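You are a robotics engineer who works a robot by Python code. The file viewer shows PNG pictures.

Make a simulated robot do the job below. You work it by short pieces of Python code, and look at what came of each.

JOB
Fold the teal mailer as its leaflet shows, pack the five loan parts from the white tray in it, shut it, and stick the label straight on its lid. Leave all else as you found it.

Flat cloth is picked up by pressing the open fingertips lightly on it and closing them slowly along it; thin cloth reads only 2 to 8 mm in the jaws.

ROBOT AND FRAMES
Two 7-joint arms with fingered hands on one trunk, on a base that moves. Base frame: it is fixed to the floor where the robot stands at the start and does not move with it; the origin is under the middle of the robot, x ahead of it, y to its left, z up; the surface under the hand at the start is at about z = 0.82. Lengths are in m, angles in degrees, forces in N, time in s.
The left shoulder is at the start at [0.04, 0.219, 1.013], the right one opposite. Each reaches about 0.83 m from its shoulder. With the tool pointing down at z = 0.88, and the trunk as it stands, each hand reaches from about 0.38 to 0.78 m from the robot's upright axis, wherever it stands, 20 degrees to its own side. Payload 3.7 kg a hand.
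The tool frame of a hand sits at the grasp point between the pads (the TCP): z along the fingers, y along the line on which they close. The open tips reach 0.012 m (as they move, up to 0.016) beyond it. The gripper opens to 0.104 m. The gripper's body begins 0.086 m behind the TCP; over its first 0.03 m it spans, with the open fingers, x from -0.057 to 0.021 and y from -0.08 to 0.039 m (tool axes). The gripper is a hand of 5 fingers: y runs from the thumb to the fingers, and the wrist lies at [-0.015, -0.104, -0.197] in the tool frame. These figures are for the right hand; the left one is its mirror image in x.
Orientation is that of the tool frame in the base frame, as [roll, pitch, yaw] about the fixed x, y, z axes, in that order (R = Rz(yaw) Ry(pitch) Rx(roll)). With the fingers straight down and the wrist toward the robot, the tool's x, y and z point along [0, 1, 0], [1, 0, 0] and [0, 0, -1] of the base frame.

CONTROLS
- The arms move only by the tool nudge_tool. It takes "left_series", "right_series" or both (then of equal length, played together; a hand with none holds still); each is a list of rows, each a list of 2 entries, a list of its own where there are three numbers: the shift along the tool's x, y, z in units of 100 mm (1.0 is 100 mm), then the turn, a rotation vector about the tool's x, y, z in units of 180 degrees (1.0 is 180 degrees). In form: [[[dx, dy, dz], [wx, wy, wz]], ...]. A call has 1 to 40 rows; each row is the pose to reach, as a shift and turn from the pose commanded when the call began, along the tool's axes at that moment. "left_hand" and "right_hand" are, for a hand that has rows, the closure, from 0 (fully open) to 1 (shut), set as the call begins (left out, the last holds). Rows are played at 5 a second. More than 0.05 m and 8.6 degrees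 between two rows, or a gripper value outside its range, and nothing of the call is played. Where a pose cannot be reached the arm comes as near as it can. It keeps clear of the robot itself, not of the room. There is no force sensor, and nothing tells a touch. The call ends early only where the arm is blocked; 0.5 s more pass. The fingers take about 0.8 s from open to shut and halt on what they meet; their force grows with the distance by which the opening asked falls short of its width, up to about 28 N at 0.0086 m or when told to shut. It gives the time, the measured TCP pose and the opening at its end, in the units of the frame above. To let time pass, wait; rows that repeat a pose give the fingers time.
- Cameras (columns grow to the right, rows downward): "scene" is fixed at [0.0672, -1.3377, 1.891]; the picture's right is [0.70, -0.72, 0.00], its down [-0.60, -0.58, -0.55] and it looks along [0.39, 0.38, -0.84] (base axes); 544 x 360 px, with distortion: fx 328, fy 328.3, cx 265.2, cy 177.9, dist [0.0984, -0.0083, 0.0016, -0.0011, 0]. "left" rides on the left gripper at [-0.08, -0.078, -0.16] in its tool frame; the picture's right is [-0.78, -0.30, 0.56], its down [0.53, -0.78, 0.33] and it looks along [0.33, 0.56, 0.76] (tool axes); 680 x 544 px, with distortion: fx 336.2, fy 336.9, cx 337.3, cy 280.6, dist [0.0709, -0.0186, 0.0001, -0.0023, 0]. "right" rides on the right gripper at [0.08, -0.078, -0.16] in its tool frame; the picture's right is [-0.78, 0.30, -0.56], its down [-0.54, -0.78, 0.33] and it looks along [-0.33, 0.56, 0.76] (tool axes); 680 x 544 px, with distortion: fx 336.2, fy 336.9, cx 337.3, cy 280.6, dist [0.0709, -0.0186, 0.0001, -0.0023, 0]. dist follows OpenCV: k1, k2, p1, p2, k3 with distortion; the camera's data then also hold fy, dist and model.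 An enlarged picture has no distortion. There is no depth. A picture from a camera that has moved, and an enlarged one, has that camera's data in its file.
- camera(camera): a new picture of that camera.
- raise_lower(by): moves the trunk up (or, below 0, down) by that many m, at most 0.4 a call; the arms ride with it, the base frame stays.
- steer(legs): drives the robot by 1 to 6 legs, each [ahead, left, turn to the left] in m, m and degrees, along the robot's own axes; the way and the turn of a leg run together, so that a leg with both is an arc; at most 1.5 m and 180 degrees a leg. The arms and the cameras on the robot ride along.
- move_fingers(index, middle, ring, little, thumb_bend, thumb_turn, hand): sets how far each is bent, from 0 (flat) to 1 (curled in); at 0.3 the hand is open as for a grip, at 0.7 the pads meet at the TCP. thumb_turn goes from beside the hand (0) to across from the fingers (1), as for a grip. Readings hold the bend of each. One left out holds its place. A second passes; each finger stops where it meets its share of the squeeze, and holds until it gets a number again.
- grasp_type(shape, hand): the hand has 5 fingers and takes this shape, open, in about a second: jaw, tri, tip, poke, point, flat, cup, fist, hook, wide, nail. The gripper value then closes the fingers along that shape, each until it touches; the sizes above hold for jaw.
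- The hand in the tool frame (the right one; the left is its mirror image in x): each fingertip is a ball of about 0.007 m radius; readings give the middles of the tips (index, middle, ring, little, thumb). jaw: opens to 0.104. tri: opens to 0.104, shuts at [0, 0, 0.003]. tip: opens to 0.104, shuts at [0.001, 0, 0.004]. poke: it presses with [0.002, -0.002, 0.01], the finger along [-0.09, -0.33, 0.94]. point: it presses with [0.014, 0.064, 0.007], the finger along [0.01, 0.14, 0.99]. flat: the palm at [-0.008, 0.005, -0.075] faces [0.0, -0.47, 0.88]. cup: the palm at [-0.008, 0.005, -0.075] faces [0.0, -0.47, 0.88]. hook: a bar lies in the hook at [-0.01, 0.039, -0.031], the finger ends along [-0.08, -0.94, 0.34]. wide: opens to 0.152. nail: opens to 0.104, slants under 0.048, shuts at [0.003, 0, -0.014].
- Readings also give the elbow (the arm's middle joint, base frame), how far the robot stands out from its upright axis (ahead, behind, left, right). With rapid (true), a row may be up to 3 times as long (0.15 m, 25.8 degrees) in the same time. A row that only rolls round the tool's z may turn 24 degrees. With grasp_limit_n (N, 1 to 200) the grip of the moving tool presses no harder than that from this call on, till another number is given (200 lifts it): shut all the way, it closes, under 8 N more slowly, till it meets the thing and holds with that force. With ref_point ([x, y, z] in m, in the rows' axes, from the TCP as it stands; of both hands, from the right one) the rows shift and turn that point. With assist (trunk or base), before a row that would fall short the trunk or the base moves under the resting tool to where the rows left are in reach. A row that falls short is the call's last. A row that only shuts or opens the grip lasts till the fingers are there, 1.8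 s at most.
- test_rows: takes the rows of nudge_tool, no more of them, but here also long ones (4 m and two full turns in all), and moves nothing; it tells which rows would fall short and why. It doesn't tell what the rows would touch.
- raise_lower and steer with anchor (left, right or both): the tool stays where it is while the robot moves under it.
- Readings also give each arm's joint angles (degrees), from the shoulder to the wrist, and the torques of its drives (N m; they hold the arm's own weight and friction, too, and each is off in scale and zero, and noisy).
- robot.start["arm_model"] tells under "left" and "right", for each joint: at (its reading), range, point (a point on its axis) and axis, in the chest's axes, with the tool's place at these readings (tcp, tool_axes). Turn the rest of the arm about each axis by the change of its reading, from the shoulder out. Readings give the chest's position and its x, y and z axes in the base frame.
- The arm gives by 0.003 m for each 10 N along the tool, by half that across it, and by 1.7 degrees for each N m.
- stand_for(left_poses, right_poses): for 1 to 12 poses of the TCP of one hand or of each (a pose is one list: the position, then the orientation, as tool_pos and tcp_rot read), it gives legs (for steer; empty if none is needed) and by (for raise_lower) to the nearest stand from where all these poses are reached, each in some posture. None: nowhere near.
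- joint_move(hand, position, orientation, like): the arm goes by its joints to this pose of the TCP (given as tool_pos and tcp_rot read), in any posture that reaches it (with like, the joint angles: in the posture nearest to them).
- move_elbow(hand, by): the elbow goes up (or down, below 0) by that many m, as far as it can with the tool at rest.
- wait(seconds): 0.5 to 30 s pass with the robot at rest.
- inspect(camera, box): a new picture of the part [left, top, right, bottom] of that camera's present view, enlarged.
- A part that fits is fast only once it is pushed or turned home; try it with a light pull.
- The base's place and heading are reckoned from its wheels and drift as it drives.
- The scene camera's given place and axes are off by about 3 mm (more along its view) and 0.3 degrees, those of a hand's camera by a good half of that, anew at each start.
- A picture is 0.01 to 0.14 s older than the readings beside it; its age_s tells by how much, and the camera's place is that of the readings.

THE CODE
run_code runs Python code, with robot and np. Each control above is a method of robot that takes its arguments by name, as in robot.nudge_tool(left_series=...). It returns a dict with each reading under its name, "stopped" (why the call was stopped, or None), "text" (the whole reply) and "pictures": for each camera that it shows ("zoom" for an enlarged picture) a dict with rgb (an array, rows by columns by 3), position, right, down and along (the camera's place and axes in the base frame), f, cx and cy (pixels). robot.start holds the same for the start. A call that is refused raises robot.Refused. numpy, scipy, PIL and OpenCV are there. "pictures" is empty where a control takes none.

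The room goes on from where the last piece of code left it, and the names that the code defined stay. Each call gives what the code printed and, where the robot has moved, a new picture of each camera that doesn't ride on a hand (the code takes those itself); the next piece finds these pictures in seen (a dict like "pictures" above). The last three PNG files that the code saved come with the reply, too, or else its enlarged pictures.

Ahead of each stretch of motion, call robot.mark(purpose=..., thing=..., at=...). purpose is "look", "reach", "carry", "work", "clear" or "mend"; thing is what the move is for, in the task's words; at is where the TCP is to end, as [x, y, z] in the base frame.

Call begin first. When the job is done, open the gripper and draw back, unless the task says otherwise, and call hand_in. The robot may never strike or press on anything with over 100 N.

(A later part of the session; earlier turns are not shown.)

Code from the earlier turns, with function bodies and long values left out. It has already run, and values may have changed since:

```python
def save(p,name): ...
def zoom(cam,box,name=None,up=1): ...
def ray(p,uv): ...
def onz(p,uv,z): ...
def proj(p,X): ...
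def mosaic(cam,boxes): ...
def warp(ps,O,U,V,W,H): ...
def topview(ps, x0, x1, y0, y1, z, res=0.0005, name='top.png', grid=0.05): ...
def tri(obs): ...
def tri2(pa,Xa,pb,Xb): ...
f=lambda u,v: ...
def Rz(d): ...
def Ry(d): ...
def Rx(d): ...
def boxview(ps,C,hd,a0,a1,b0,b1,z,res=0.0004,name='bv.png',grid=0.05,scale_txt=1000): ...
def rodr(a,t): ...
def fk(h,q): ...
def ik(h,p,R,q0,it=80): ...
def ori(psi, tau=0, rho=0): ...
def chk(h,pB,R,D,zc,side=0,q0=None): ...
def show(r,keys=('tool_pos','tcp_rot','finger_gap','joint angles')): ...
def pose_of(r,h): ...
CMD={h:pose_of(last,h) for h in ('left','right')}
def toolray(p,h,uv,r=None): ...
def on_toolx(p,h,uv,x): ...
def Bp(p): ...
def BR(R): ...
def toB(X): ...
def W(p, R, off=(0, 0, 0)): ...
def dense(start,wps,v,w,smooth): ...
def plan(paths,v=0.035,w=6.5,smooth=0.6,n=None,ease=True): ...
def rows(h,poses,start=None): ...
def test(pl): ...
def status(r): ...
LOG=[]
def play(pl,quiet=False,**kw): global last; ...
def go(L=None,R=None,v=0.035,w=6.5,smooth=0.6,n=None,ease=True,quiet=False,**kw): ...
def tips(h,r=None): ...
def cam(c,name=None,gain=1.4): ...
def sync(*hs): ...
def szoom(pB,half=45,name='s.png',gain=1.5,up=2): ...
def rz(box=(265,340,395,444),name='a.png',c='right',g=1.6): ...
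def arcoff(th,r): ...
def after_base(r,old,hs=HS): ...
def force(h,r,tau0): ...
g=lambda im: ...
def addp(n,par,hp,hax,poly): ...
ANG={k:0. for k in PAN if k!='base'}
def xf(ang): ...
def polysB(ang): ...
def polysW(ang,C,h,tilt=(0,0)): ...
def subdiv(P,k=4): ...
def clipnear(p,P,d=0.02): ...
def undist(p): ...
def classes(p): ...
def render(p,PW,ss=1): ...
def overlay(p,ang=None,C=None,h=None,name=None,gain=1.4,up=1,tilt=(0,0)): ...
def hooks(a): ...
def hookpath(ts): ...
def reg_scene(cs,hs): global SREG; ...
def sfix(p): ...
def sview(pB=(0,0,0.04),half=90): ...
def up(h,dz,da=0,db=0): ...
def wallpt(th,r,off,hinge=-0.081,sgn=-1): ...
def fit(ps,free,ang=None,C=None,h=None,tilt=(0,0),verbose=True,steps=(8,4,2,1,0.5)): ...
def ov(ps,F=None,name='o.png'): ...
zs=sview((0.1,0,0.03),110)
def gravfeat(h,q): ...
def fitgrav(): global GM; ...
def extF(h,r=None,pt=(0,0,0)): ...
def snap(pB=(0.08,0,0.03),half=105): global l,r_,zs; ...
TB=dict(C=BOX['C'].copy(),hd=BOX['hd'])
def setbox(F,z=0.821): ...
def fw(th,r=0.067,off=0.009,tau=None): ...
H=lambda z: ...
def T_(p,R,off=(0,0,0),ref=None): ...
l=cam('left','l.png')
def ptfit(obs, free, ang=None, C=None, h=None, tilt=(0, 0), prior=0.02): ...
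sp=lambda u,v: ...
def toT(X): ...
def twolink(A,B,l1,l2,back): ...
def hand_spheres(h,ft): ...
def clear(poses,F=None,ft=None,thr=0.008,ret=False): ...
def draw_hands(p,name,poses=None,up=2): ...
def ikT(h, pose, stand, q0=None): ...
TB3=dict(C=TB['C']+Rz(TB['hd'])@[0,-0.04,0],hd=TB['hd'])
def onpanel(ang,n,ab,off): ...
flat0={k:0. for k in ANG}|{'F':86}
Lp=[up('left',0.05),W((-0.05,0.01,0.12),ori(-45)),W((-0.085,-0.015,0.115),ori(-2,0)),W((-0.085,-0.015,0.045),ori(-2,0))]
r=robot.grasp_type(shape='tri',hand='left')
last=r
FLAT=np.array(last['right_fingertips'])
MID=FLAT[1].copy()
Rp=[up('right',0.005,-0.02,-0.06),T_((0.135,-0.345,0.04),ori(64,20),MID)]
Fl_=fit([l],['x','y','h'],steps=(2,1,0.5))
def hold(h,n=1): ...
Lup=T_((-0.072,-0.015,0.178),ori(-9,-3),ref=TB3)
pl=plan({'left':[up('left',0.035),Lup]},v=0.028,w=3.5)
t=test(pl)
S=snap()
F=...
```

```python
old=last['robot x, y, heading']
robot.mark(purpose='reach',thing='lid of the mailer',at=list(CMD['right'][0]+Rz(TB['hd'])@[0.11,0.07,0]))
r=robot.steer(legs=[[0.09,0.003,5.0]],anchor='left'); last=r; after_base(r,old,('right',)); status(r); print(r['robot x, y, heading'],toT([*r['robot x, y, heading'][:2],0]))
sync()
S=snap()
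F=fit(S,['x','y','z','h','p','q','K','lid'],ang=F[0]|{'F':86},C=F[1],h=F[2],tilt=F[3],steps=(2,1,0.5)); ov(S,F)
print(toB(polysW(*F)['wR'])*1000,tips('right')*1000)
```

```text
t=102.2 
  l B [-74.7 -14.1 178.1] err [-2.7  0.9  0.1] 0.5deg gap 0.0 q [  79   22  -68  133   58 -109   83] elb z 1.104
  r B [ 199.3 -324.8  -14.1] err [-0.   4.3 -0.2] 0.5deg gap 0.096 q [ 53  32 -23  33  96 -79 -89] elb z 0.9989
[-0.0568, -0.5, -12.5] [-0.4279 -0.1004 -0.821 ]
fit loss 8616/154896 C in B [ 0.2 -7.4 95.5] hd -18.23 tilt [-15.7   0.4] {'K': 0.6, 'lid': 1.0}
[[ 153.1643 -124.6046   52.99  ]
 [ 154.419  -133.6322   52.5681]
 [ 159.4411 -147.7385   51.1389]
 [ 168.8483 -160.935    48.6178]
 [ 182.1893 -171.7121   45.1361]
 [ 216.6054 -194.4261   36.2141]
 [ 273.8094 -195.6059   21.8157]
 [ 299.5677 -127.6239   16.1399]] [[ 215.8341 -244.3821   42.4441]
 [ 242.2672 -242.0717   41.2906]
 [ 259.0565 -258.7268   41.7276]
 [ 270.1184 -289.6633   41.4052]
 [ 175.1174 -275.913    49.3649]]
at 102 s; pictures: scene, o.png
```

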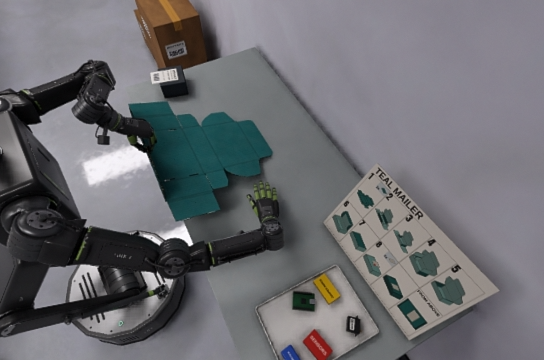

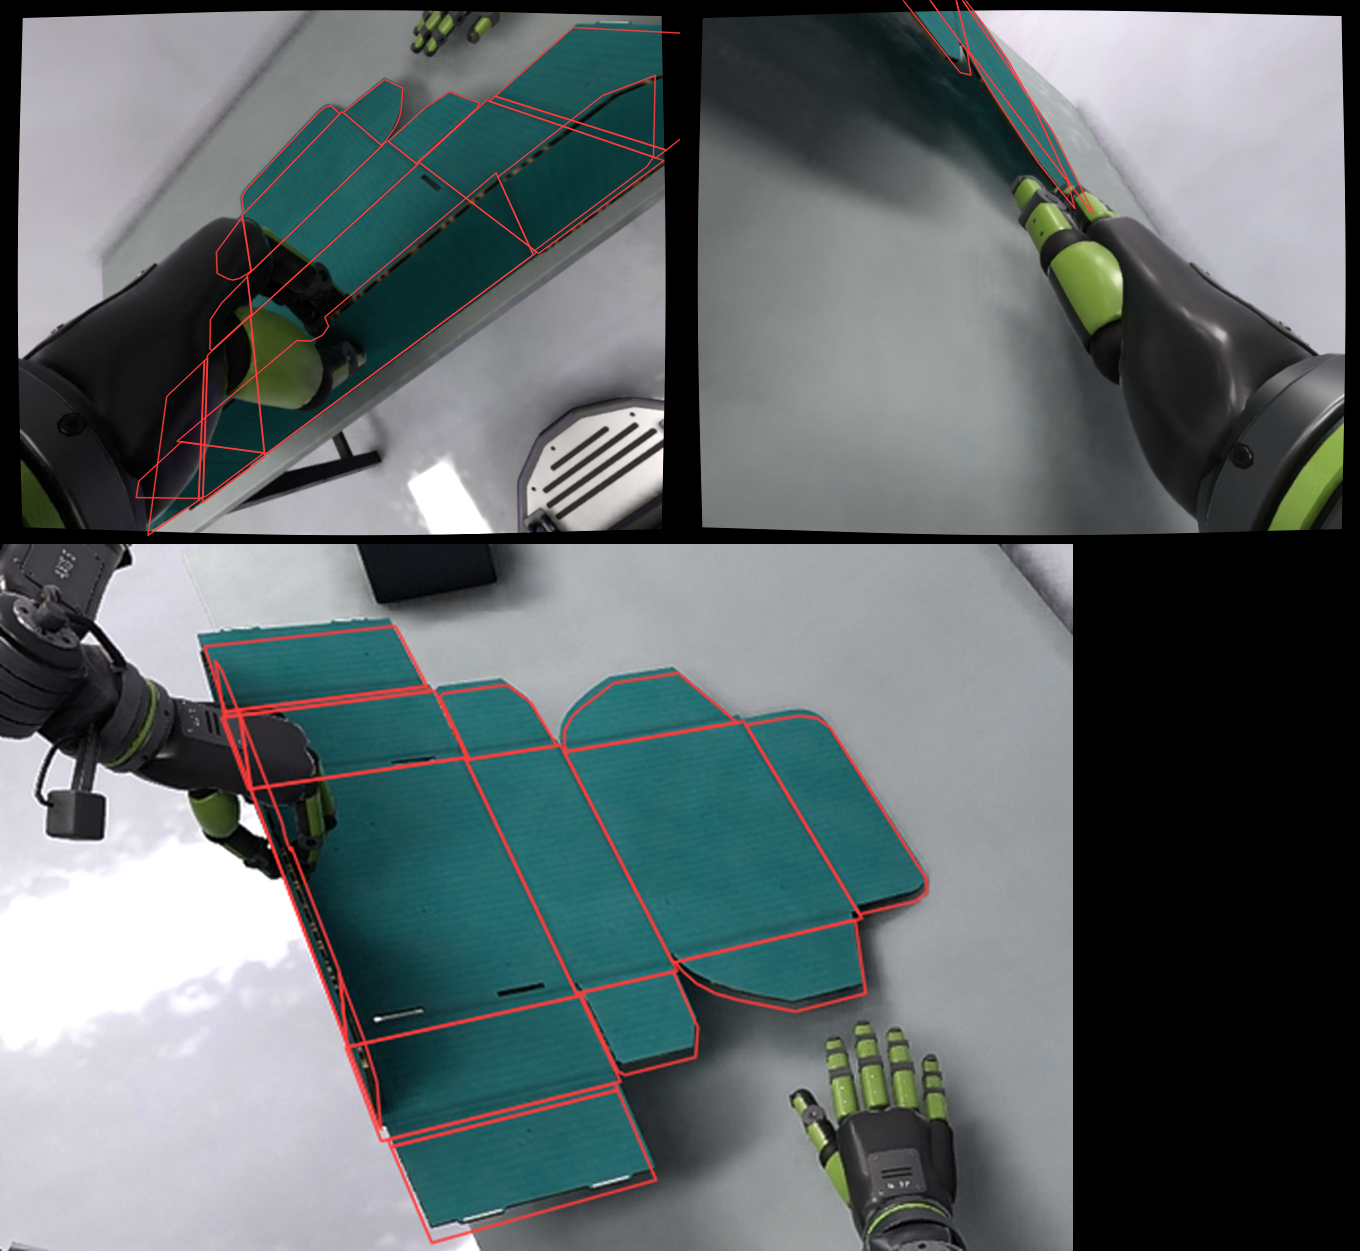

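```python
Rp=[W((0.234,-0.235,0.018),ori(71,21),MID),W((0.231,-0.212,0.0095),ori(72,22),MID),W((0.231,-0.18,0.009),ori(73,22),MID),W((0.232,-0.152,0.009),ori(73,22),MID),W((0.233,-0.137,0.009),ori(73,22),MID)]
for p in Rp: print(clear({'right':p},F))
t=test({'right':Rp}); print(t[:200]); assert t.startswith('every')
robot.mark(purpose='reach',thing='lid of the mailer',at=list(Rp[-1][0]))
play({'right':Rp})
S=snap()
F=fit([l,zs],['x','y','z','h','p','q','K','lid'],ang=F[0],C=F[1],h=F[2],tilt=F[3],steps=(2,1,0.5)); ov(S,F)
print(toB(polysW(*F)['wR'])*1000,tips('right')*1000)
```

```text
r.index/table:4 r.middle/table:4 r.ring/table:4 r.little/table:3 r.thenar/table:6
r.index/table:4 r.middle/table:3 r.ring/table:3 r.little/table:2 r.thenar/table:5
r.middle/wR:5 r.ring/wR:4 r.little/wR:7 r.index/table:4 r.middle/table:3 r.ring/table:3 r.little/table:2 r.thenar/table:5
r.index/wR:6 r.middle/wR:3 r.ring/wR:1 r.little/wR:1 r.index/table:4 r.middle/table:3 r.ring/table:3 r.little/table:2 r.thenar/table:5
every row is in reach
right fingertips at the last pose, as now bent (base frame): [[0.526, -0.763, 0.832], [0.551, -0.766, 0.831], [0.564, -0.787, 0.831], [0.568, -0.82, 0.831], [0.478, -0.784, 0.837
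t=103.6 
  l B [-73.2 -13.  178.2] err [1.5 1.1 0.1] 0.4deg gap 0.0 q [  79   22  -68  132   58 -109   83] elb z 1.104
  r B [ 196.3 -220.3  -48.9] err [ 1.   0.1 -0.8] 0.5deg gap 0.096 q [ 48  24 -24  39  93 -72 -87] elb z 0.9685
fit loss 1888/142899 C in B [ 1.7 -8.1 99.2] hd -16.76 tilt [-14.3   0.3] {'K': -0.4, 'lid': -0.2}
[[ 158.277  -121.3061   59.3566]
 [ 159.7629 -130.2982   58.9284]
 [ 165.1347 -144.2698   57.4493]
 [ 174.8516 -157.2185   54.8195]
 [ 188.4242 -167.6467   51.1746]
 [ 223.3053 -189.4621   41.8259]
 [ 280.3265 -189.1604   26.6769]
 [ 304.2126 -120.5339   20.5855]] [[ 206.5529 -140.7639   10.3453]
 [ 232.752  -136.4909    9.4911]
 [ 250.7145 -151.8795    9.5331]
 [ 264.0172 -181.8974    8.3072]
 [ 168.2168 -175.3967   15.9004]]
at 104 s; pictures: scene, o.png
```

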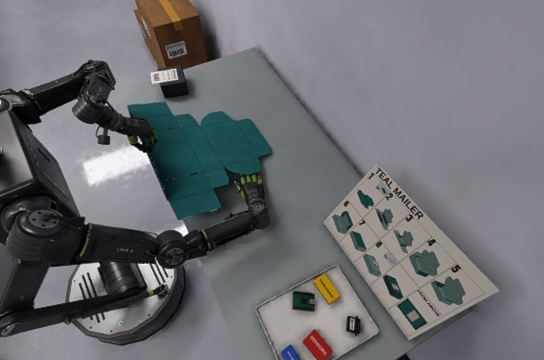

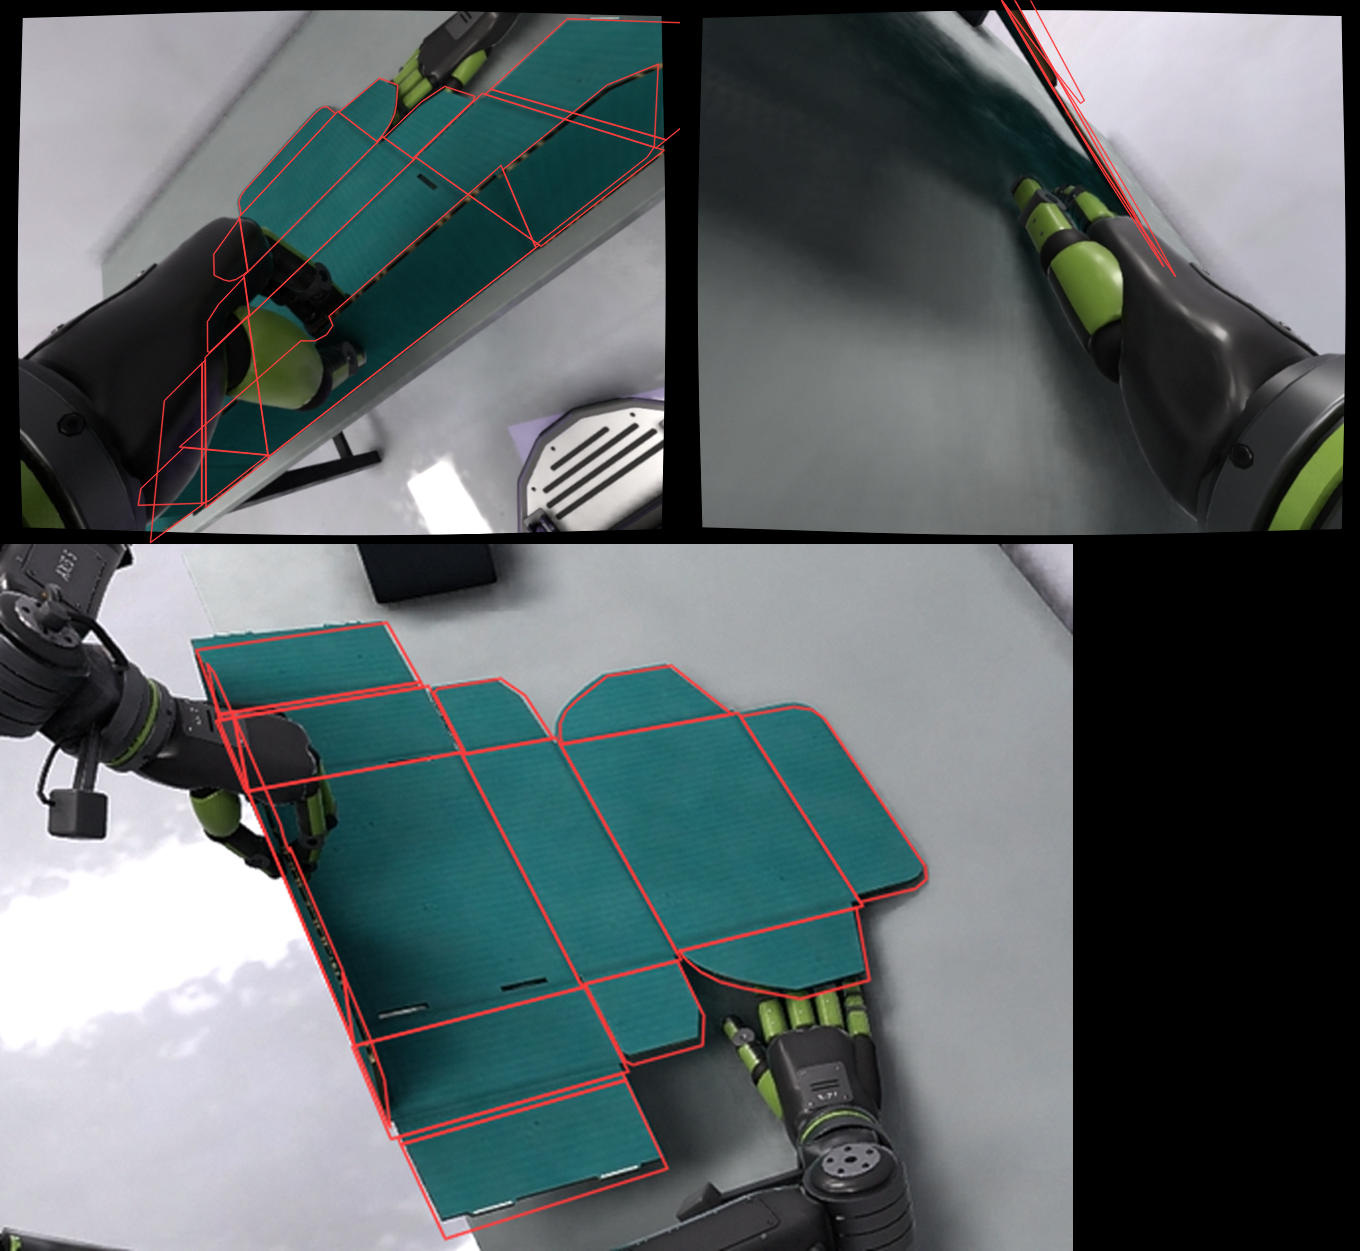

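```python
Lland=W((-0.089,-0.013,0.0535),ori(-7,3))
robot.mark(purpose='carry',thing='teal mailer',at=list(Lland[0]))
pl=plan({'left':[Lland]},v=0.028); t=test(pl); print(t[:100]); assert t.startswith('every')
play(pl,quiet=True)
Lp=[up('left',0.062),W((-0.06,0.02,0.125),ori(-45)),W((-0.012,0.04,0.115),ori(-78)),W((-0.008,0.04,0.05),ori(-83))]
pl=plan({'left':Lp},w=7.5,smooth=0.6); pl['left']=hold('left',2)+pl['left']; t=test(pl); print(t[:100]); assert t.startswith('every')
robot.mark(purpose='reach',thing='base of the mailer',at=list(Lp[-1][0]))
play(pl,left_hand=0.0)
S=snap()
F=fit([l,zs],['x','y','z','h','p','q','K','lid'],ang=flat0|{'K':3,'lid':1,'wR':5},C=Bp((0,-0.005,0.005)),h=-17,tilt=(3,0),steps=(4,2,1,0.5)); ov(S,F)
print(toB(polysW(*F)['wR'])*1000,tips('right')*1000)
```

```text
every row is in reach
left fingertips at the last pose, as now bent (base frame): [[0.283, -0.565, 0
every row is in reach
left fingertips at the last pose, as now bent (base frame): [[0.367, -0.53, 0.
t=110.3 
  l B [-6.  39.5 49.6] err [ 2.  -0.5 -0.4] 0.5deg gap 0.1038 q [ 73  43 -83 104  96 -56 -32] elb z 1.083
  r B [ 196.2 -219.8  -49.1] err [ 0.9  0.6 -1. ] 0.5deg gap 0.0001 q [ 48  24 -25  39  94 -72 -88] elb z 0.9717
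fit loss 2894/165892 C in B [-3.6 -7.2 10.3] hd -17.15 tilt [ 3.4 -0.7] {'K': 4.7, 'lid': -1.8}
[[ 156.1673 -121.3791   28.6566]
 [ 157.5516 -130.3361   29.7081]
 [ 162.8526 -144.2722   31.6913]
 [ 172.6383 -157.2176   34.0696]
 [ 186.4295 -167.6793   36.6405]
 [ 221.9516 -189.6053   42.7585]
 [ 280.5953 -189.662    49.2321]
 [ 306.2555 -121.5243   45.2246]] [[ 206.7648 -139.7103    5.725 ]
 [ 232.6528 -136.1386    8.381 ]
 [ 250.5656 -151.3431    9.3901]
 [ 264.8597 -181.8938    9.2958]
 [ 168.0574 -174.8571   15.6311]]
at 110 s; pictures: scene, o.png
```

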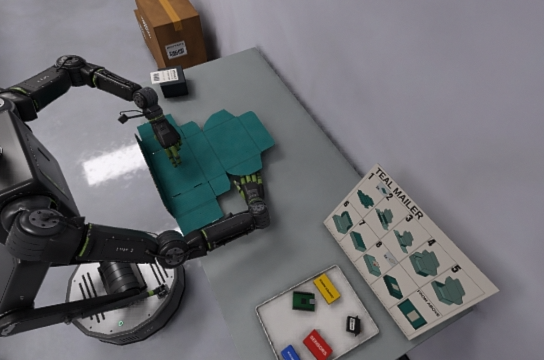

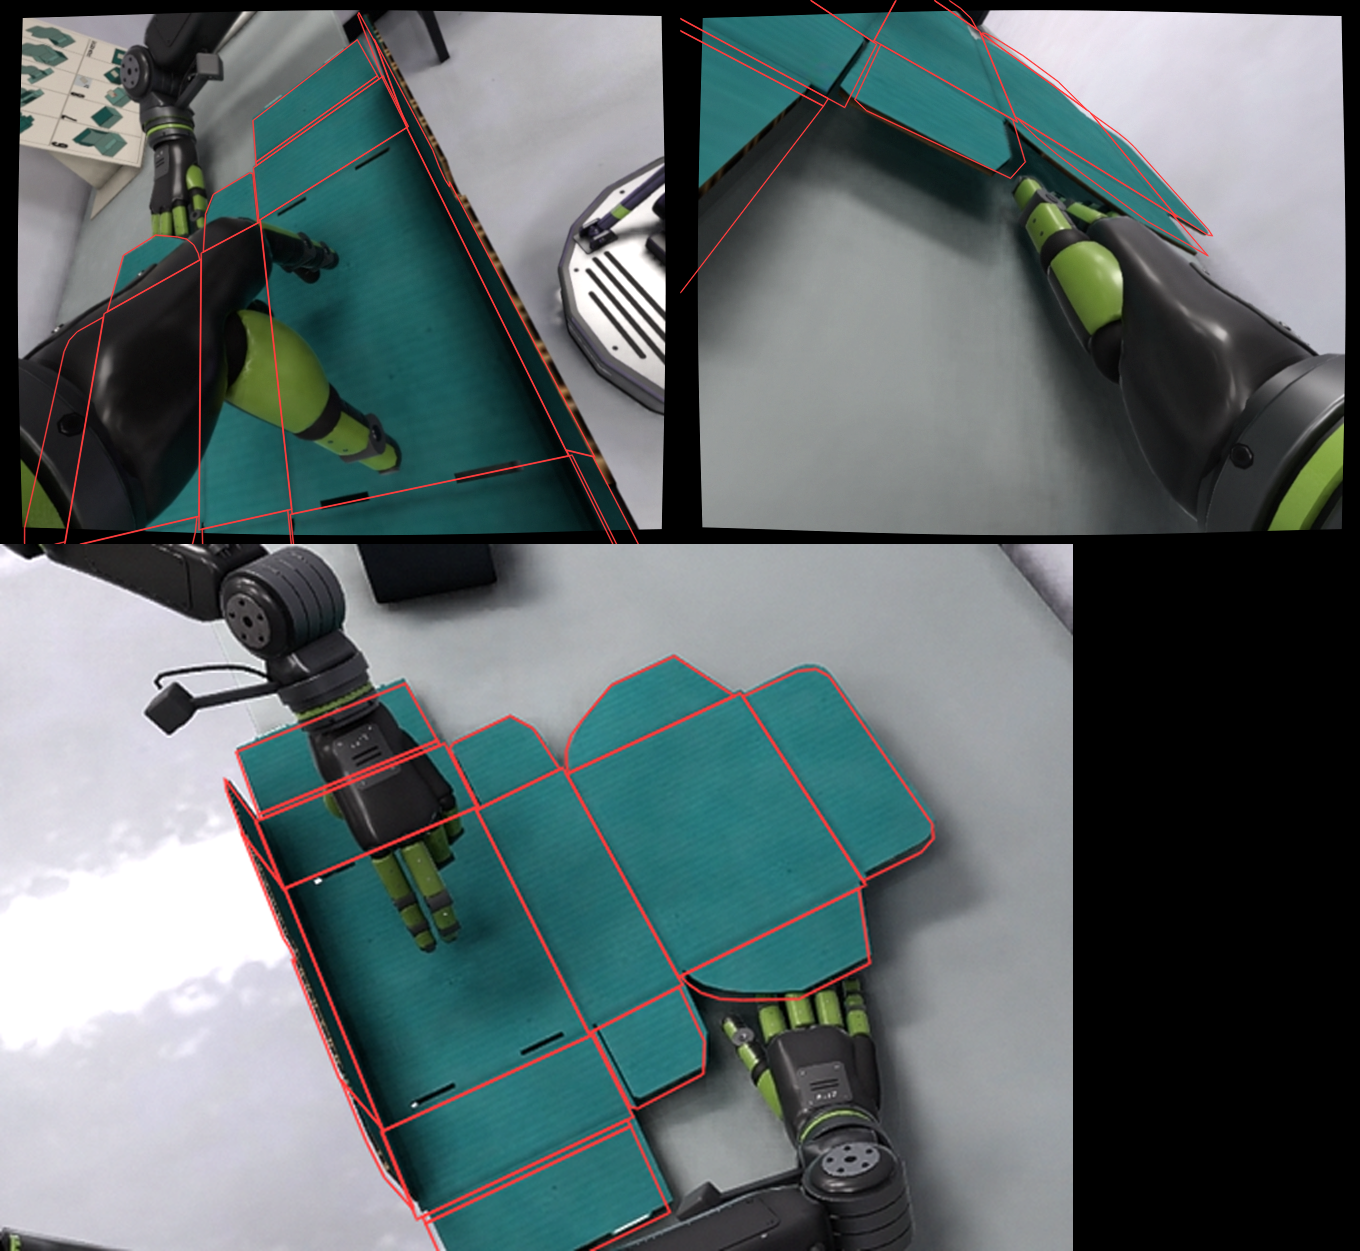

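```python
for r in LOG[-3:]: print(r['right_bend'],r['right_fingertips'],r['right_finger_gap'],r['right_shape'])
BOX=dict(C=Bp((-0.003,-0.005,0)),hd=-17.15); ANG.update(flat0)
def lidang(K): 
    s=min(K/28,1); return flat0|{'K':K,'lid':17*s*(1-0.12*np.cos(np.radians(K))),'wR':16*s}
def lidpose(K,lag=0,a=0.236,b=-0.122,off=0.011,tau=22,psi=75):
    an=lidang(K); T=xf(an); Rl=T['lid'][0]
    p=onpanel(an|{'wR':0},'wR',(a,b),off); return W(p,Ry(lag)@Rl@ori(psi,tau),MID)
H1=lambda z: W((-0.012,0.045,z),ori(-83))
st=(-0.428,-0.1,1.15,4.6)
for K in (5,15,30,45,60,75,88):
    ps=lidpose(K,lag=max(0,K-45)*0.3,tau=26)
    print(K,np.round(toB(ps[0]+ps[1]@MID),3),clear({'right':ps,'left':H1(0.012)},(lidang(K),BOX['C'],BOX['hd'],(0,0)),{'right':FLAT}).replace('l.index/base','').replace('l.middle/base',''),ikT('right',ps,st))
```

```text
[0.0, 0.0, 0.0, 0.03, 0.32, 0.0] [[0.0129, 0.0956, -0.0251], [-0.011, 0.106, -0.02], [-0.0326, 0.0971, -0.0237], [-0.0539, 0.0735, -0.032], [0.0398, 0.0568, -0.0468]] 0.096 flat
[0.0, 0.0, 0.0, 0.03, 0.32, 0.0] [[0.0125, 0.096, -0.0243], [-0.0111, 0.1055, -0.0192], [-0.0326, 0.0971, -0.0237], [-0.0539, 0.0735, -0.032], [0.0398, 0.0568, -0.0468]] 0.0001 flat
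[0.01, 0.0, 0.0, 0.02, 0.32, 0.0] [[0.0127, 0.0945, -0.0208], [-0.0111, 0.1055, -0.0192], [-0.0326, 0.0971, -0.0237], [-0.055, 0.0737, -0.0331], [0.0398, 0.0568, -0.0468]] 0.0001 flat
5 [ 0.236 -0.122  0.007] r.middle/lid:6 r.index/wR:-9 r.middle/wR:-5 r.ring/wR:-3 r.little/wR:2 r.wrist/table:3 r.palm/table:2 r.index/table:-2 r.middle/table:0 r.ring/table:3 r.little/table:2 r.thenar/table:-13 r.thumb/table:-8 :0 :-1 l.thumb/base:1 l.index/table:2 l.middle/table:1 l.thumb/table:3 err 0.000 mg  25 q [  50   17  -10   27   87  -74 -105] elbz 0.97 wrist [ 0.56 -0.37  0.89]
15 [ 0.232 -0.122  0.041] r.middle/lid:6 r.index/wR:-4 r.middle/wR:1 r.ring/wR:3 r.little/wR:8 r.cam/table:8 r.thenar/table:6 :0 :-1 l.thumb/base:1 l.index/table:2 l.middle/table:1 l.thumb/table:3 err 0.000 mg  41 q [  42   19   -7   43   90  -70 -111] elbz 0.94 wrist [ 0.54 -0.37  0.9 ]
30 [ 0.211 -0.122  0.087] r.middle/lid:6 r.index/wR:3 r.middle/wR:5 r.cam/table:-7 :0 :-1 l.thumb/base:1 l.index/table:2 l.middle/table:1 l.thumb/table:3 err 0.000 mg  40 q [  34   17    1   58   92  -67 -126] elbz 0.91 wrist [ 0.51 -0.37  0.91]
45 [ 0.184 -0.122  0.118] r.middle/lid:6 r.index/wR:3 r.middle/wR:5 r.cam/table:-13 :0 :-1 l.thumb/base:1 l.index/table:2 l.middle/table:1 l.thumb/table:3 err 0.000 mg  34 q [  29   15    7   68   94  -68 -138] elbz 0.89 wrist [ 0.49 -0.37  0.92]
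60 [ 0.149 -0.122  0.141] r.index/lid:7 r.middle/lid:6 r.index/wR:0 r.middle/wR:5 r.cam/table:-11 :0 :-1 l.thumb/base:1 l.index/table:2 l.middle/table:1 l.thumb/table:3 err 0.000 mg  27 q [  23   13   12   77   97  -69 -145] elbz 0.88 wrist [ 0.46 -0.36  0.92]
75 [ 0.11  -0.122  0.154] r.index/lid:6 r.middle/lid:6 r.index/wR:-3 r.middle/wR:5 r.cam/table:-14 :0 :-1 l.thumb/base:1 l.index/table:2 l.middle/table:1 l.thumb/table:3 err 0.000 mg  19 q [  18    9   16   85   99  -72 -153] elbz 0.86 wrist [ 0.43 -0.36  0.92]
88 [ 0.075 -0.122  0.156] r.index/lid:5 r.middle/lid:6 r.index/wR:-5 r.middle/wR:5 r.thumb/wR:6 r.cam/table:-20 r.rod/table:6 :0 :-1 l.thumb/base:1 l.index/table:2 l.middle/table:1 l.thumb/table:3 err 0.000 mg  10 q [  15    5   21   89  101  -76 -162] elbz 0.85 wrist [ 0.41 -0.36  0.91]
at 110 s; pictures: none, as the robot has not moved
```

```python
def clr(poses,F=None,ft=None,skip=(),thr=0.008):
    o=clear(poses,F,ft,thr,True); return ' '.join('%s:%d'%(k,round(v*1000)) for k,v in o.items() if not any(s in k for s in skip))
HOLDSKIP=('l.index/base','l.middle/base','l.thumb/base','l.index/table','l.middle/table','l.thumb/table')
def lp(K): return lidpose(K,lag=max(0,K-30)*0.22,tau=np.interp(K,[0,20],[22,15]),psi=np.interp(K,[5,35,70],[73,84,97]),a=0.24,b=-0.12,off=0.010)
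for K in (5,15,30,45,60,75,88,100,119):
    ps=lp(K)
    print(K,np.round(toB(ps[0]+ps[1]@MID),3),clr({'right':ps,'left':H1(0.012)},(lidang(K),BOX['C'],BOX['hd'],(0,0)),{'right':FLAT},HOLDSKIP),'|',ikT('right',ps,st))
H2=lambda z: W((-0.005,0.222,z),ori(-80))
print(clr({'right':lp(119),'left':H2(0.012)},(lidang(119),BOX['C'],BOX['hd'],(0,0)),{'right':FLAT},HOLDSKIP,0.02))
```

```text
5 [ 0.24  -0.12   0.009] r.index/lid:4 r.middle/lid:4 r.index/wR:-7 r.middle/wR:-10 r.ring/wR:-9 r.little/wR:-4 r.thumb/wR:1 r.index/table:0 r.middle/table:2 r.ring/table:5 r.little/table:7 r.thenar/table:0 r.thumb/table:1 | err 0.000 mg  40 q [ 45  21 -18  42  87 -69 -92] elbz 0.96 wrist [ 0.55 -0.36  0.91]
15 [ 0.235 -0.12   0.044] r.index/lid:5 r.middle/lid:4 r.index/wR:-9 r.middle/wR:-10 r.ring/wR:-7 r.little/wR:-3 r.thumb/wR:3 | err 0.000 mg  48 q [ 41  25 -18  56  87 -64 -96] elbz 0.95 wrist [ 0.54 -0.36  0.94]
30 [ 0.213 -0.12   0.09 ] r.index/lid:7 r.middle/lid:4 r.index/wR:-8 r.middle/wR:-4 r.ring/wR:-2 r.little/wR:2 r.thumb/wR:7 | err 0.000 mg  50 q [  34   27  -13   72   87  -58 -109] elbz 0.93 wrist [ 0.51 -0.35  0.97]
45 [ 0.185 -0.12   0.122] r.middle/lid:4 r.index/wR:-8 r.middle/wR:-4 r.ring/wR:-2 r.little/wR:1 r.thumb/wR:7 | err 0.000 mg  54 q [  31   31  -12   83   87  -57 -115] elbz 0.93 wrist [ 0.48 -0.35  1.  ]
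60 [ 0.149 -0.12   0.145] r.middle/lid:4 r.index/wR:-8 r.middle/wR:-4 r.ring/wR:-1 r.little/wR:3 | err 0.000 mg  50 q [  26   35  -11   94   87  -53 -120] elbz 0.92 wrist [ 0.44 -0.35  1.02]
75 [ 0.109 -0.12   0.158] r.middle/lid:4 r.index/wR:-9 r.middle/wR:-3 r.ring/wR:1 r.little/wR:5 | err 0.000 mg  38 q [  17   39   -7  106   88  -46 -127] elbz 0.92 wrist [ 0.4  -0.34  1.03]
88 [ 0.073 -0.12   0.16 ] r.middle/lid:4 r.index/wR:-9 r.middle/wR:-2 r.ring/wR:2 r.little/wR:7 r.thumb/wR:7 | err 0.000 mg  30 q [   6   34    1  114   89  -45 -140] elbz 0.89 wrist [ 0.35 -0.34  1.01]
100 [ 0.039 -0.12   0.154] r.middle/lid:4 r.index/wR:-10 r.middle/wR:-2 r.ring/wR:4 r.thumb/wR:7 l.wrist/lid:-19 l.palm/lid:-3 l.wrist/tuck:-7 l.wrist/wL:-35 l.palm/wL:6 | err 0.000 mg  15 q [  -2   21   11  119   91  -51 -157] elbz 0.86 wrist [ 0.32 -0.34  0.98]
119 [-0.009 -0.12   0.132] r.middle/lid:4 r.index/wR:-10 r.middle/wR:-1 r.ring/wR:6 r.thumb/wR:6 r.cam/table:7 l.little/K:1 l.wrist/lid:-4 l.palm/lid:-19 l.rod/lid:2 l.middle/lid:7 l.ring/lid:-6 l.little/lid:-10 l.thenar/lid:7 l.cam/tuck:2 l.rod/tuck:6 l.wrist/wL:-4 l.palm/wL:2 l.rod/wL:3 | err 0.055 mg   0 q [  -6   -5   28  120   94  -74 -172] elbz 0.83 wrist [ 0.27 -0.33  0.93]
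r.index/lid:12 r.middle/lid:4 r.ring/lid:12 r.index/wR:-10 r.middle/wR:-1 r.ring/wR:6 r.little/wR:13 r.thumb/wR:6 r.cam/table:7 l.ring/eKL:15 l.little/eKL:7 l.index/sL:0 l.middle/sL:-1 l.thumb/iL:1 l.palm/wL:17 l.middle/wL:19
at 110 s; pictures: none, as the robot has not moved
```

```python
sync('left')
robot.mark(purpose='reach',thing='base of the mailer',at=list(H1(0.012)[0]))
play({'left':[H1(0.03),H1(0.016),H1(0.007),H1(0.001)]}); print(extF('left',pt=(0,0.0,0)))
Ks=[7,11,15,19,23,27.5,33,39,46,53,60,67,74,80,85]
wp=[lp(K) for K in Ks]
pl=plan({'right':wp},v=0.03,w=7.5,smooth=0.3); t=test(pl); print(len(pl['right']),t[:100]); assert t.startswith('every')
robot.mark(purpose='work',thing='back wall of the mailer',at=list(wp[-1][0]))
play(pl); print(extF('left'),extF('right',pt=(0,0.06,-0.04)),last['right_fingertips'])
S=snap((0.05,0,0.1))
F=fit(S,['x','y','h','K','lid','wR'],ang=lidang(83),steps=(4,2,1,0.5)); ov(S,F)
```

```text
t=111.6 
  l B [-11.7  43.6  10.9] err [ 0.3 -1.4  9.9] 1.6deg gap 0.1023 q [ 68  43 -84 104  93 -51 -35] elb z 1.0596
  r B [ 198.5 -214.6  -49. ] err [-0.2  0.4 -0.9] 0.4deg gap 0.0001 q [ 49  24 -25  38  94 -72 -88] elb z 0.9685
[ -0.6  -4.2 -25.3]
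14 every row is in reach
right fingertips at the last pose, as now bent (base frame): [[0.403, -0.725, 
t=114.9 
  l B [-12.4  43.3  11. ] err [-0.4 -1.7 10. ] 1.6deg gap 0.1032 q [ 68  43 -84 103  93 -51 -36] elb z 1.0596
  r B [ 123.7 -219.9  161.4] err [-2.9 -2.2  1.4] 0.4deg gap 0.0001 q [   8   40   -4  113   92  -40 -137] elb z 0.9131
[ -0.3  -6.4 -25.2] [ 0.2  2.9 -1.2] [[0.0127, 0.0945, -0.0208], [-0.0111, 0.1067, -0.0206], [-0.0326, 0.0971, -0.0237], [-0.054, 0.0723, -0.0314], [0.0398, 0.0568, -0.0468]]
fit loss 4382/180506 C in B [-1.2 -0.5  0. ] hd -17.40 tilt [0 0] {'K': 89.7, 'lid': 12.5, 'wR': 19.9}
at 115 s; pictures: scene, o.png
```

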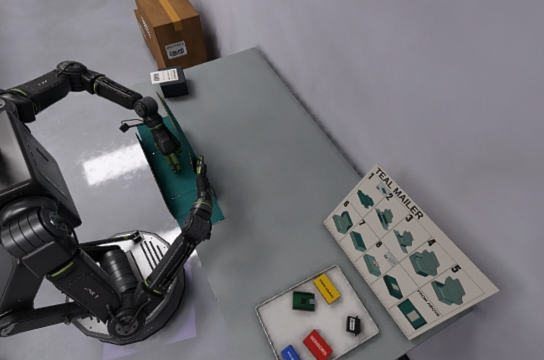

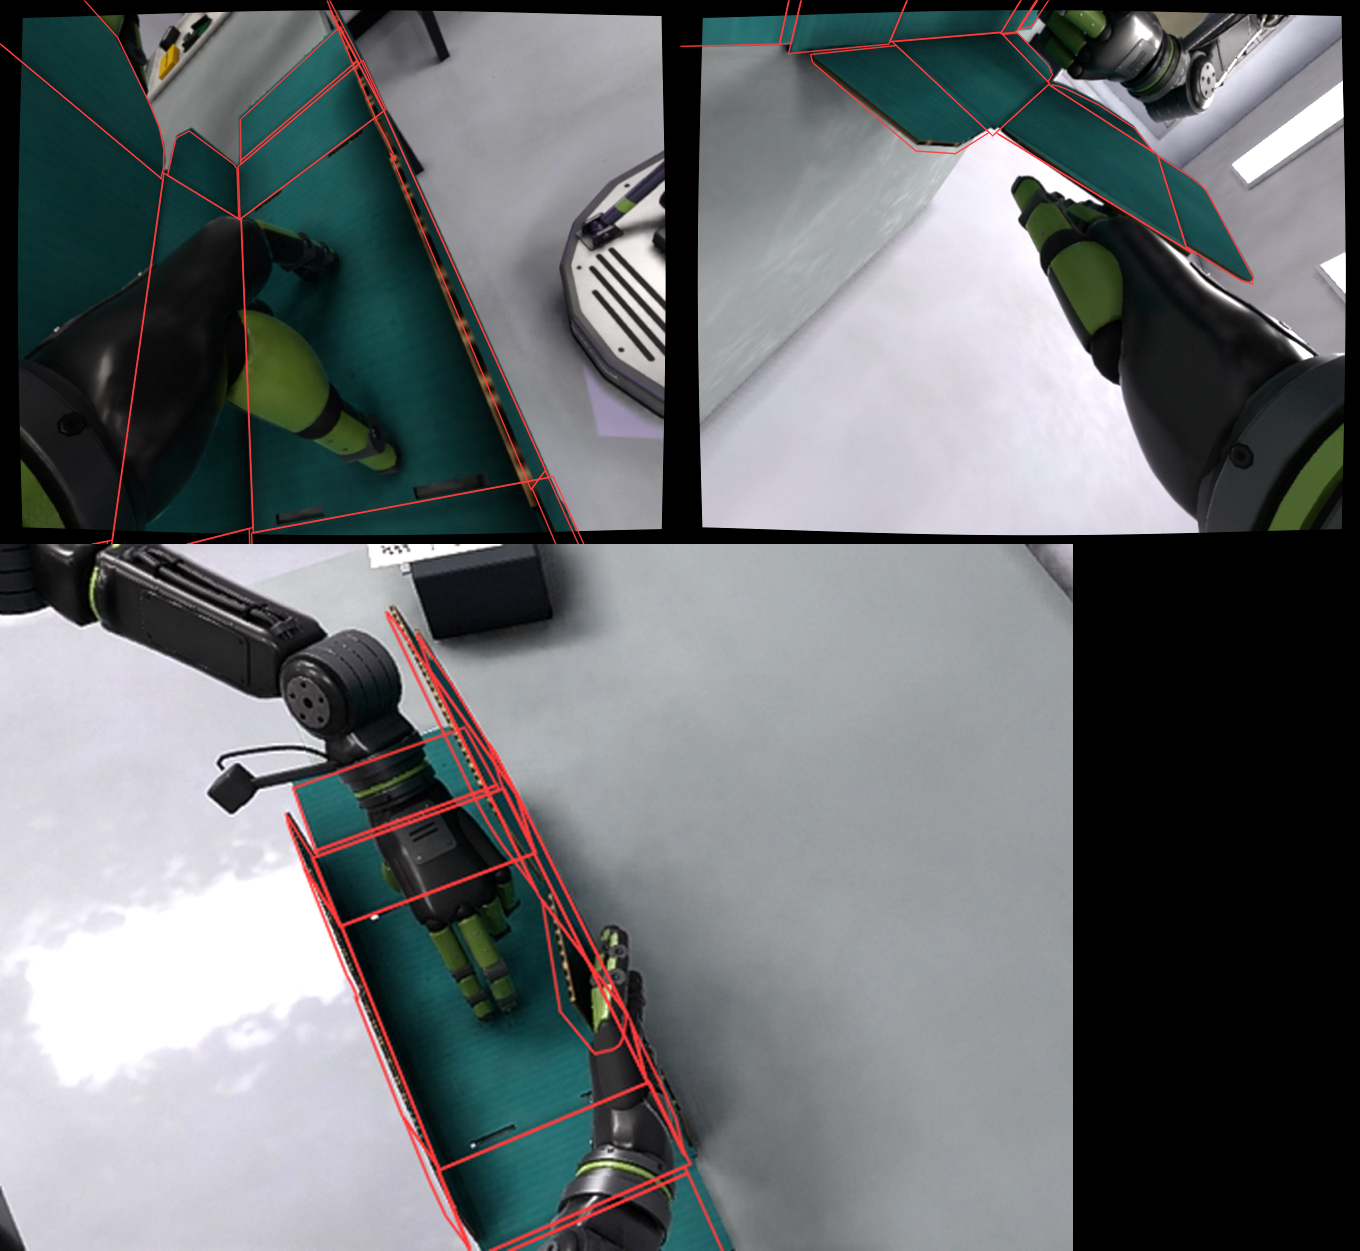

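```python
setbox(F)
def lp(K): return lidpose(K,lag=np.interp(K,[30,85,112],[0,12,30]),tau=np.interp(K,[0,20],[22,15]),psi=np.interp(K,[5,35,70],[73,84,97]),a=0.24,b=-0.12,off=0.010)
def actual(K): return flat0|{'K':K+4.5,'lid':12.5,'wR':20}
back=plan({'right':[lp(K) for K in (75,65,55,45)]},v=0.035,w=8)['right']
H2=lambda z: W((-0.005,0.222,z),ori(-80))
n=len(back); print(n)
Lp=[H1(0.001)]*(n-1)+[H1(0.012)]
l2=[W((-0.012,0.06,0.028),ori(-83)),W((-0.01,0.105,0.032),ori(-82)),W((-0.008,0.15,0.032),ori(-81)),W((-0.006,0.193,0.03),ori(-80)),W((-0.005,0.218,0.02),ori(-80)),H2(0.008),H2(0.002)]
pl={'left':Lp+l2,'right':back+[back[-1]]*len(l2)}
for K in (90,100,110): print(clr({'right':lp(K),'left':H2(0.012)},(actual(K),BOX['C'],BOX['hd'],(0,0)),{'right':FLAT},HOLDSKIP,0.012),ikT('right',lp(K),st))
t=test(pl); print(t[:100]); assert t.startswith('every')
robot.mark(purpose='reach',thing='left side panel of the mailer',at=list(H2(0.012)[0]))
play(pl); print(extF('left'))
S=snap((0.05,0,0.1))
F=fit(S,['x','y','h','K','lid','wR'],ang=flat0|{'K':54},steps=(4,2,1,0.5)); ov(S,F)
```

```text
6
r.middle/lid:9 r.index/wR:0 r.middle/wR:8 r.thumb/wR:11 l.index/sL:0 l.middle/sL:1 l.thumb/iL:0 err 0.000 mg  28 q [   5   35    1  116   89  -44 -139] elbz 0.89 wrist [ 0.34 -0.34  1.01]
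r.middle/lid:9 r.index/wR:-2 r.middle/wR:8 r.thumb/wR:7 l.index/sL:0 l.middle/sL:1 l.thumb/iL:0 err 0.000 mg  23 q [  -2   30    7  121   89  -45 -145] elbz 0.88 wrist [ 0.31 -0.34  1.  ]
r.middle/lid:8 r.index/wR:-3 r.middle/wR:8 r.thumb/wR:5 l.little/eKL:11 l.index/sL:0 l.middle/sL:1 l.thumb/iL:0 err 0.000 mg  18 q [  -8   22   12  124   91  -50 -154] elbz 0.86 wrist [ 0.29 -0.34  0.98]
every row is in reach
left fingertips at the last pose, as now bent (base frame): [[0.408, -0.416, 0
t=118.9 
  l B [ -6.4 221.5  11.7] err [-1.4 -0.5  9.7] 1.9deg gap 0.095 q [ 64  62 -78  95 112 -59 -66] elb z 1.0838
  r B [ 215.6 -216.8   82.3] err [ 0.9 -0.4 -1.7] 0.5deg gap 0.0001 q [  31   34  -17   83   92  -52 -115] elb z 0.937
[  4.2  -3.4 -25.9]
fit loss 3323/206451 C in B [-1.7  5.8  0. ] hd -19.38 tilt [0 0] {'K': 59.0, 'lid': -1.2, 'wR': 7.9}
at 121 s; pictures: scene, o.png
```

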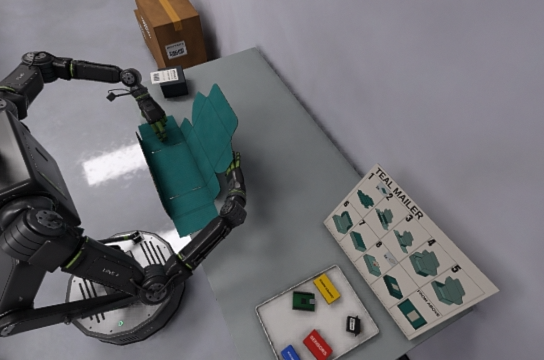

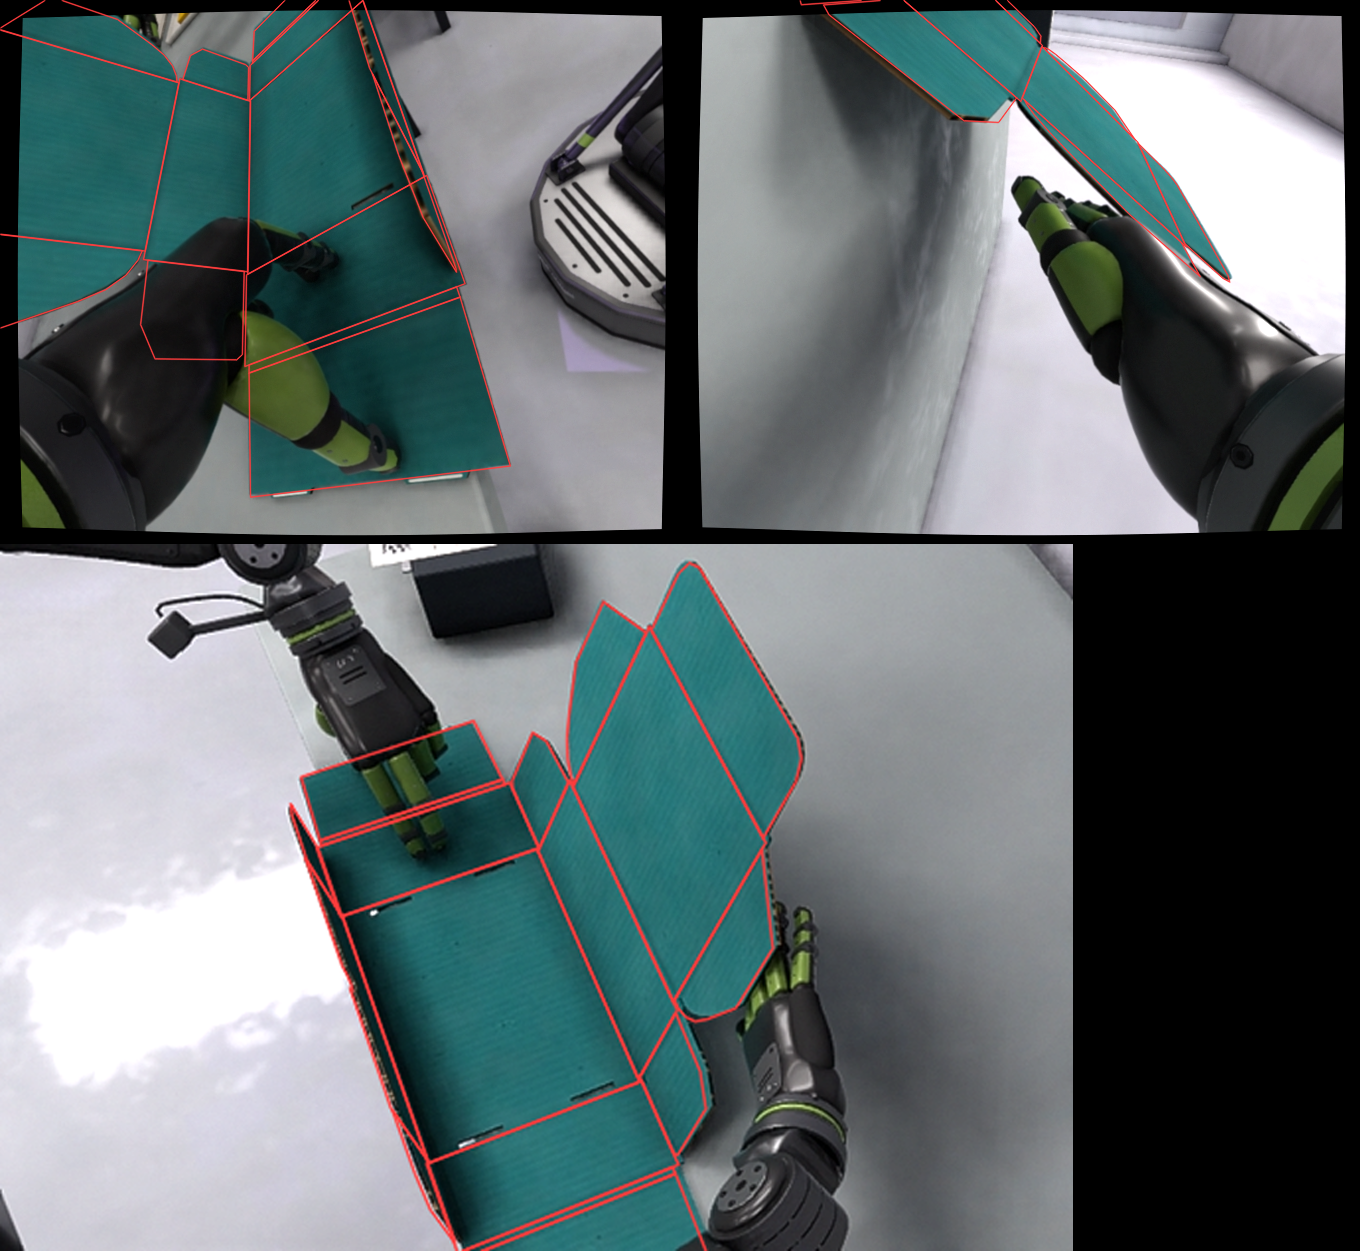

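```python
setbox(F)
pl=plan({'right':[lp(K) for K in (52,60,70,80,90,100,107)]},v=0.03,w=7.5,smooth=0.3); t=test(pl); print(len(pl['right']),t[:100]); assert t.startswith('every')
robot.mark(purpose='work',thing='back wall of the mailer',at=list(pl['right'][-1][0]))
play(pl)
S=snap((0.0,0,0.1))
F=fit(S,['x','y','h','K','lid','wR'],ang=actual(109),steps=(4,2,1,0.5)); ov(S,F)
fit([l],['x','y','h','K','lid','wR'],*F,steps=(2,1,0.5));fit([zs],['x','y','h','K','lid','wR'],*F,steps=(2,1,0.5))
```

```text
8 every row is in reach
right fingertips at the last pose, as now bent (base frame): [[0.34, -0.702, 0
t=126.1 
  l B [-11.5 215.7  12.1] err [-0.7 -0.3 10.1] 1.9deg gap 0.0966 q [ 64  62 -78  94 112 -59 -66] elb z 1.084
  r B [  65.9 -219.5  153.5] err [ 0.3 -1.8 -1. ] 0.6deg gap 0.0001 q [ -10   38    2  126   95  -30 -151] elb z 0.9052
fit loss 6089/143315 C in B [-2.   3.8  0. ] hd -19.59 tilt [0 0] {'K': 118.3, 'lid': 6.7, 'wR': 13.1}
fit loss 490/72494 C in B [-3.5  1.2  0. ] hd -19.89 tilt [0 0] {'K': 114.9, 'lid': 5.7, 'wR': 9.8}
fit loss 562/27383 C in B [ 1.6 -2.6  0. ] hd -18.52 tilt [0 0] {'K': 119.6, 'lid': 8.4, 'wR': 12.9}
at 128 s; pictures: scene, o.png
```

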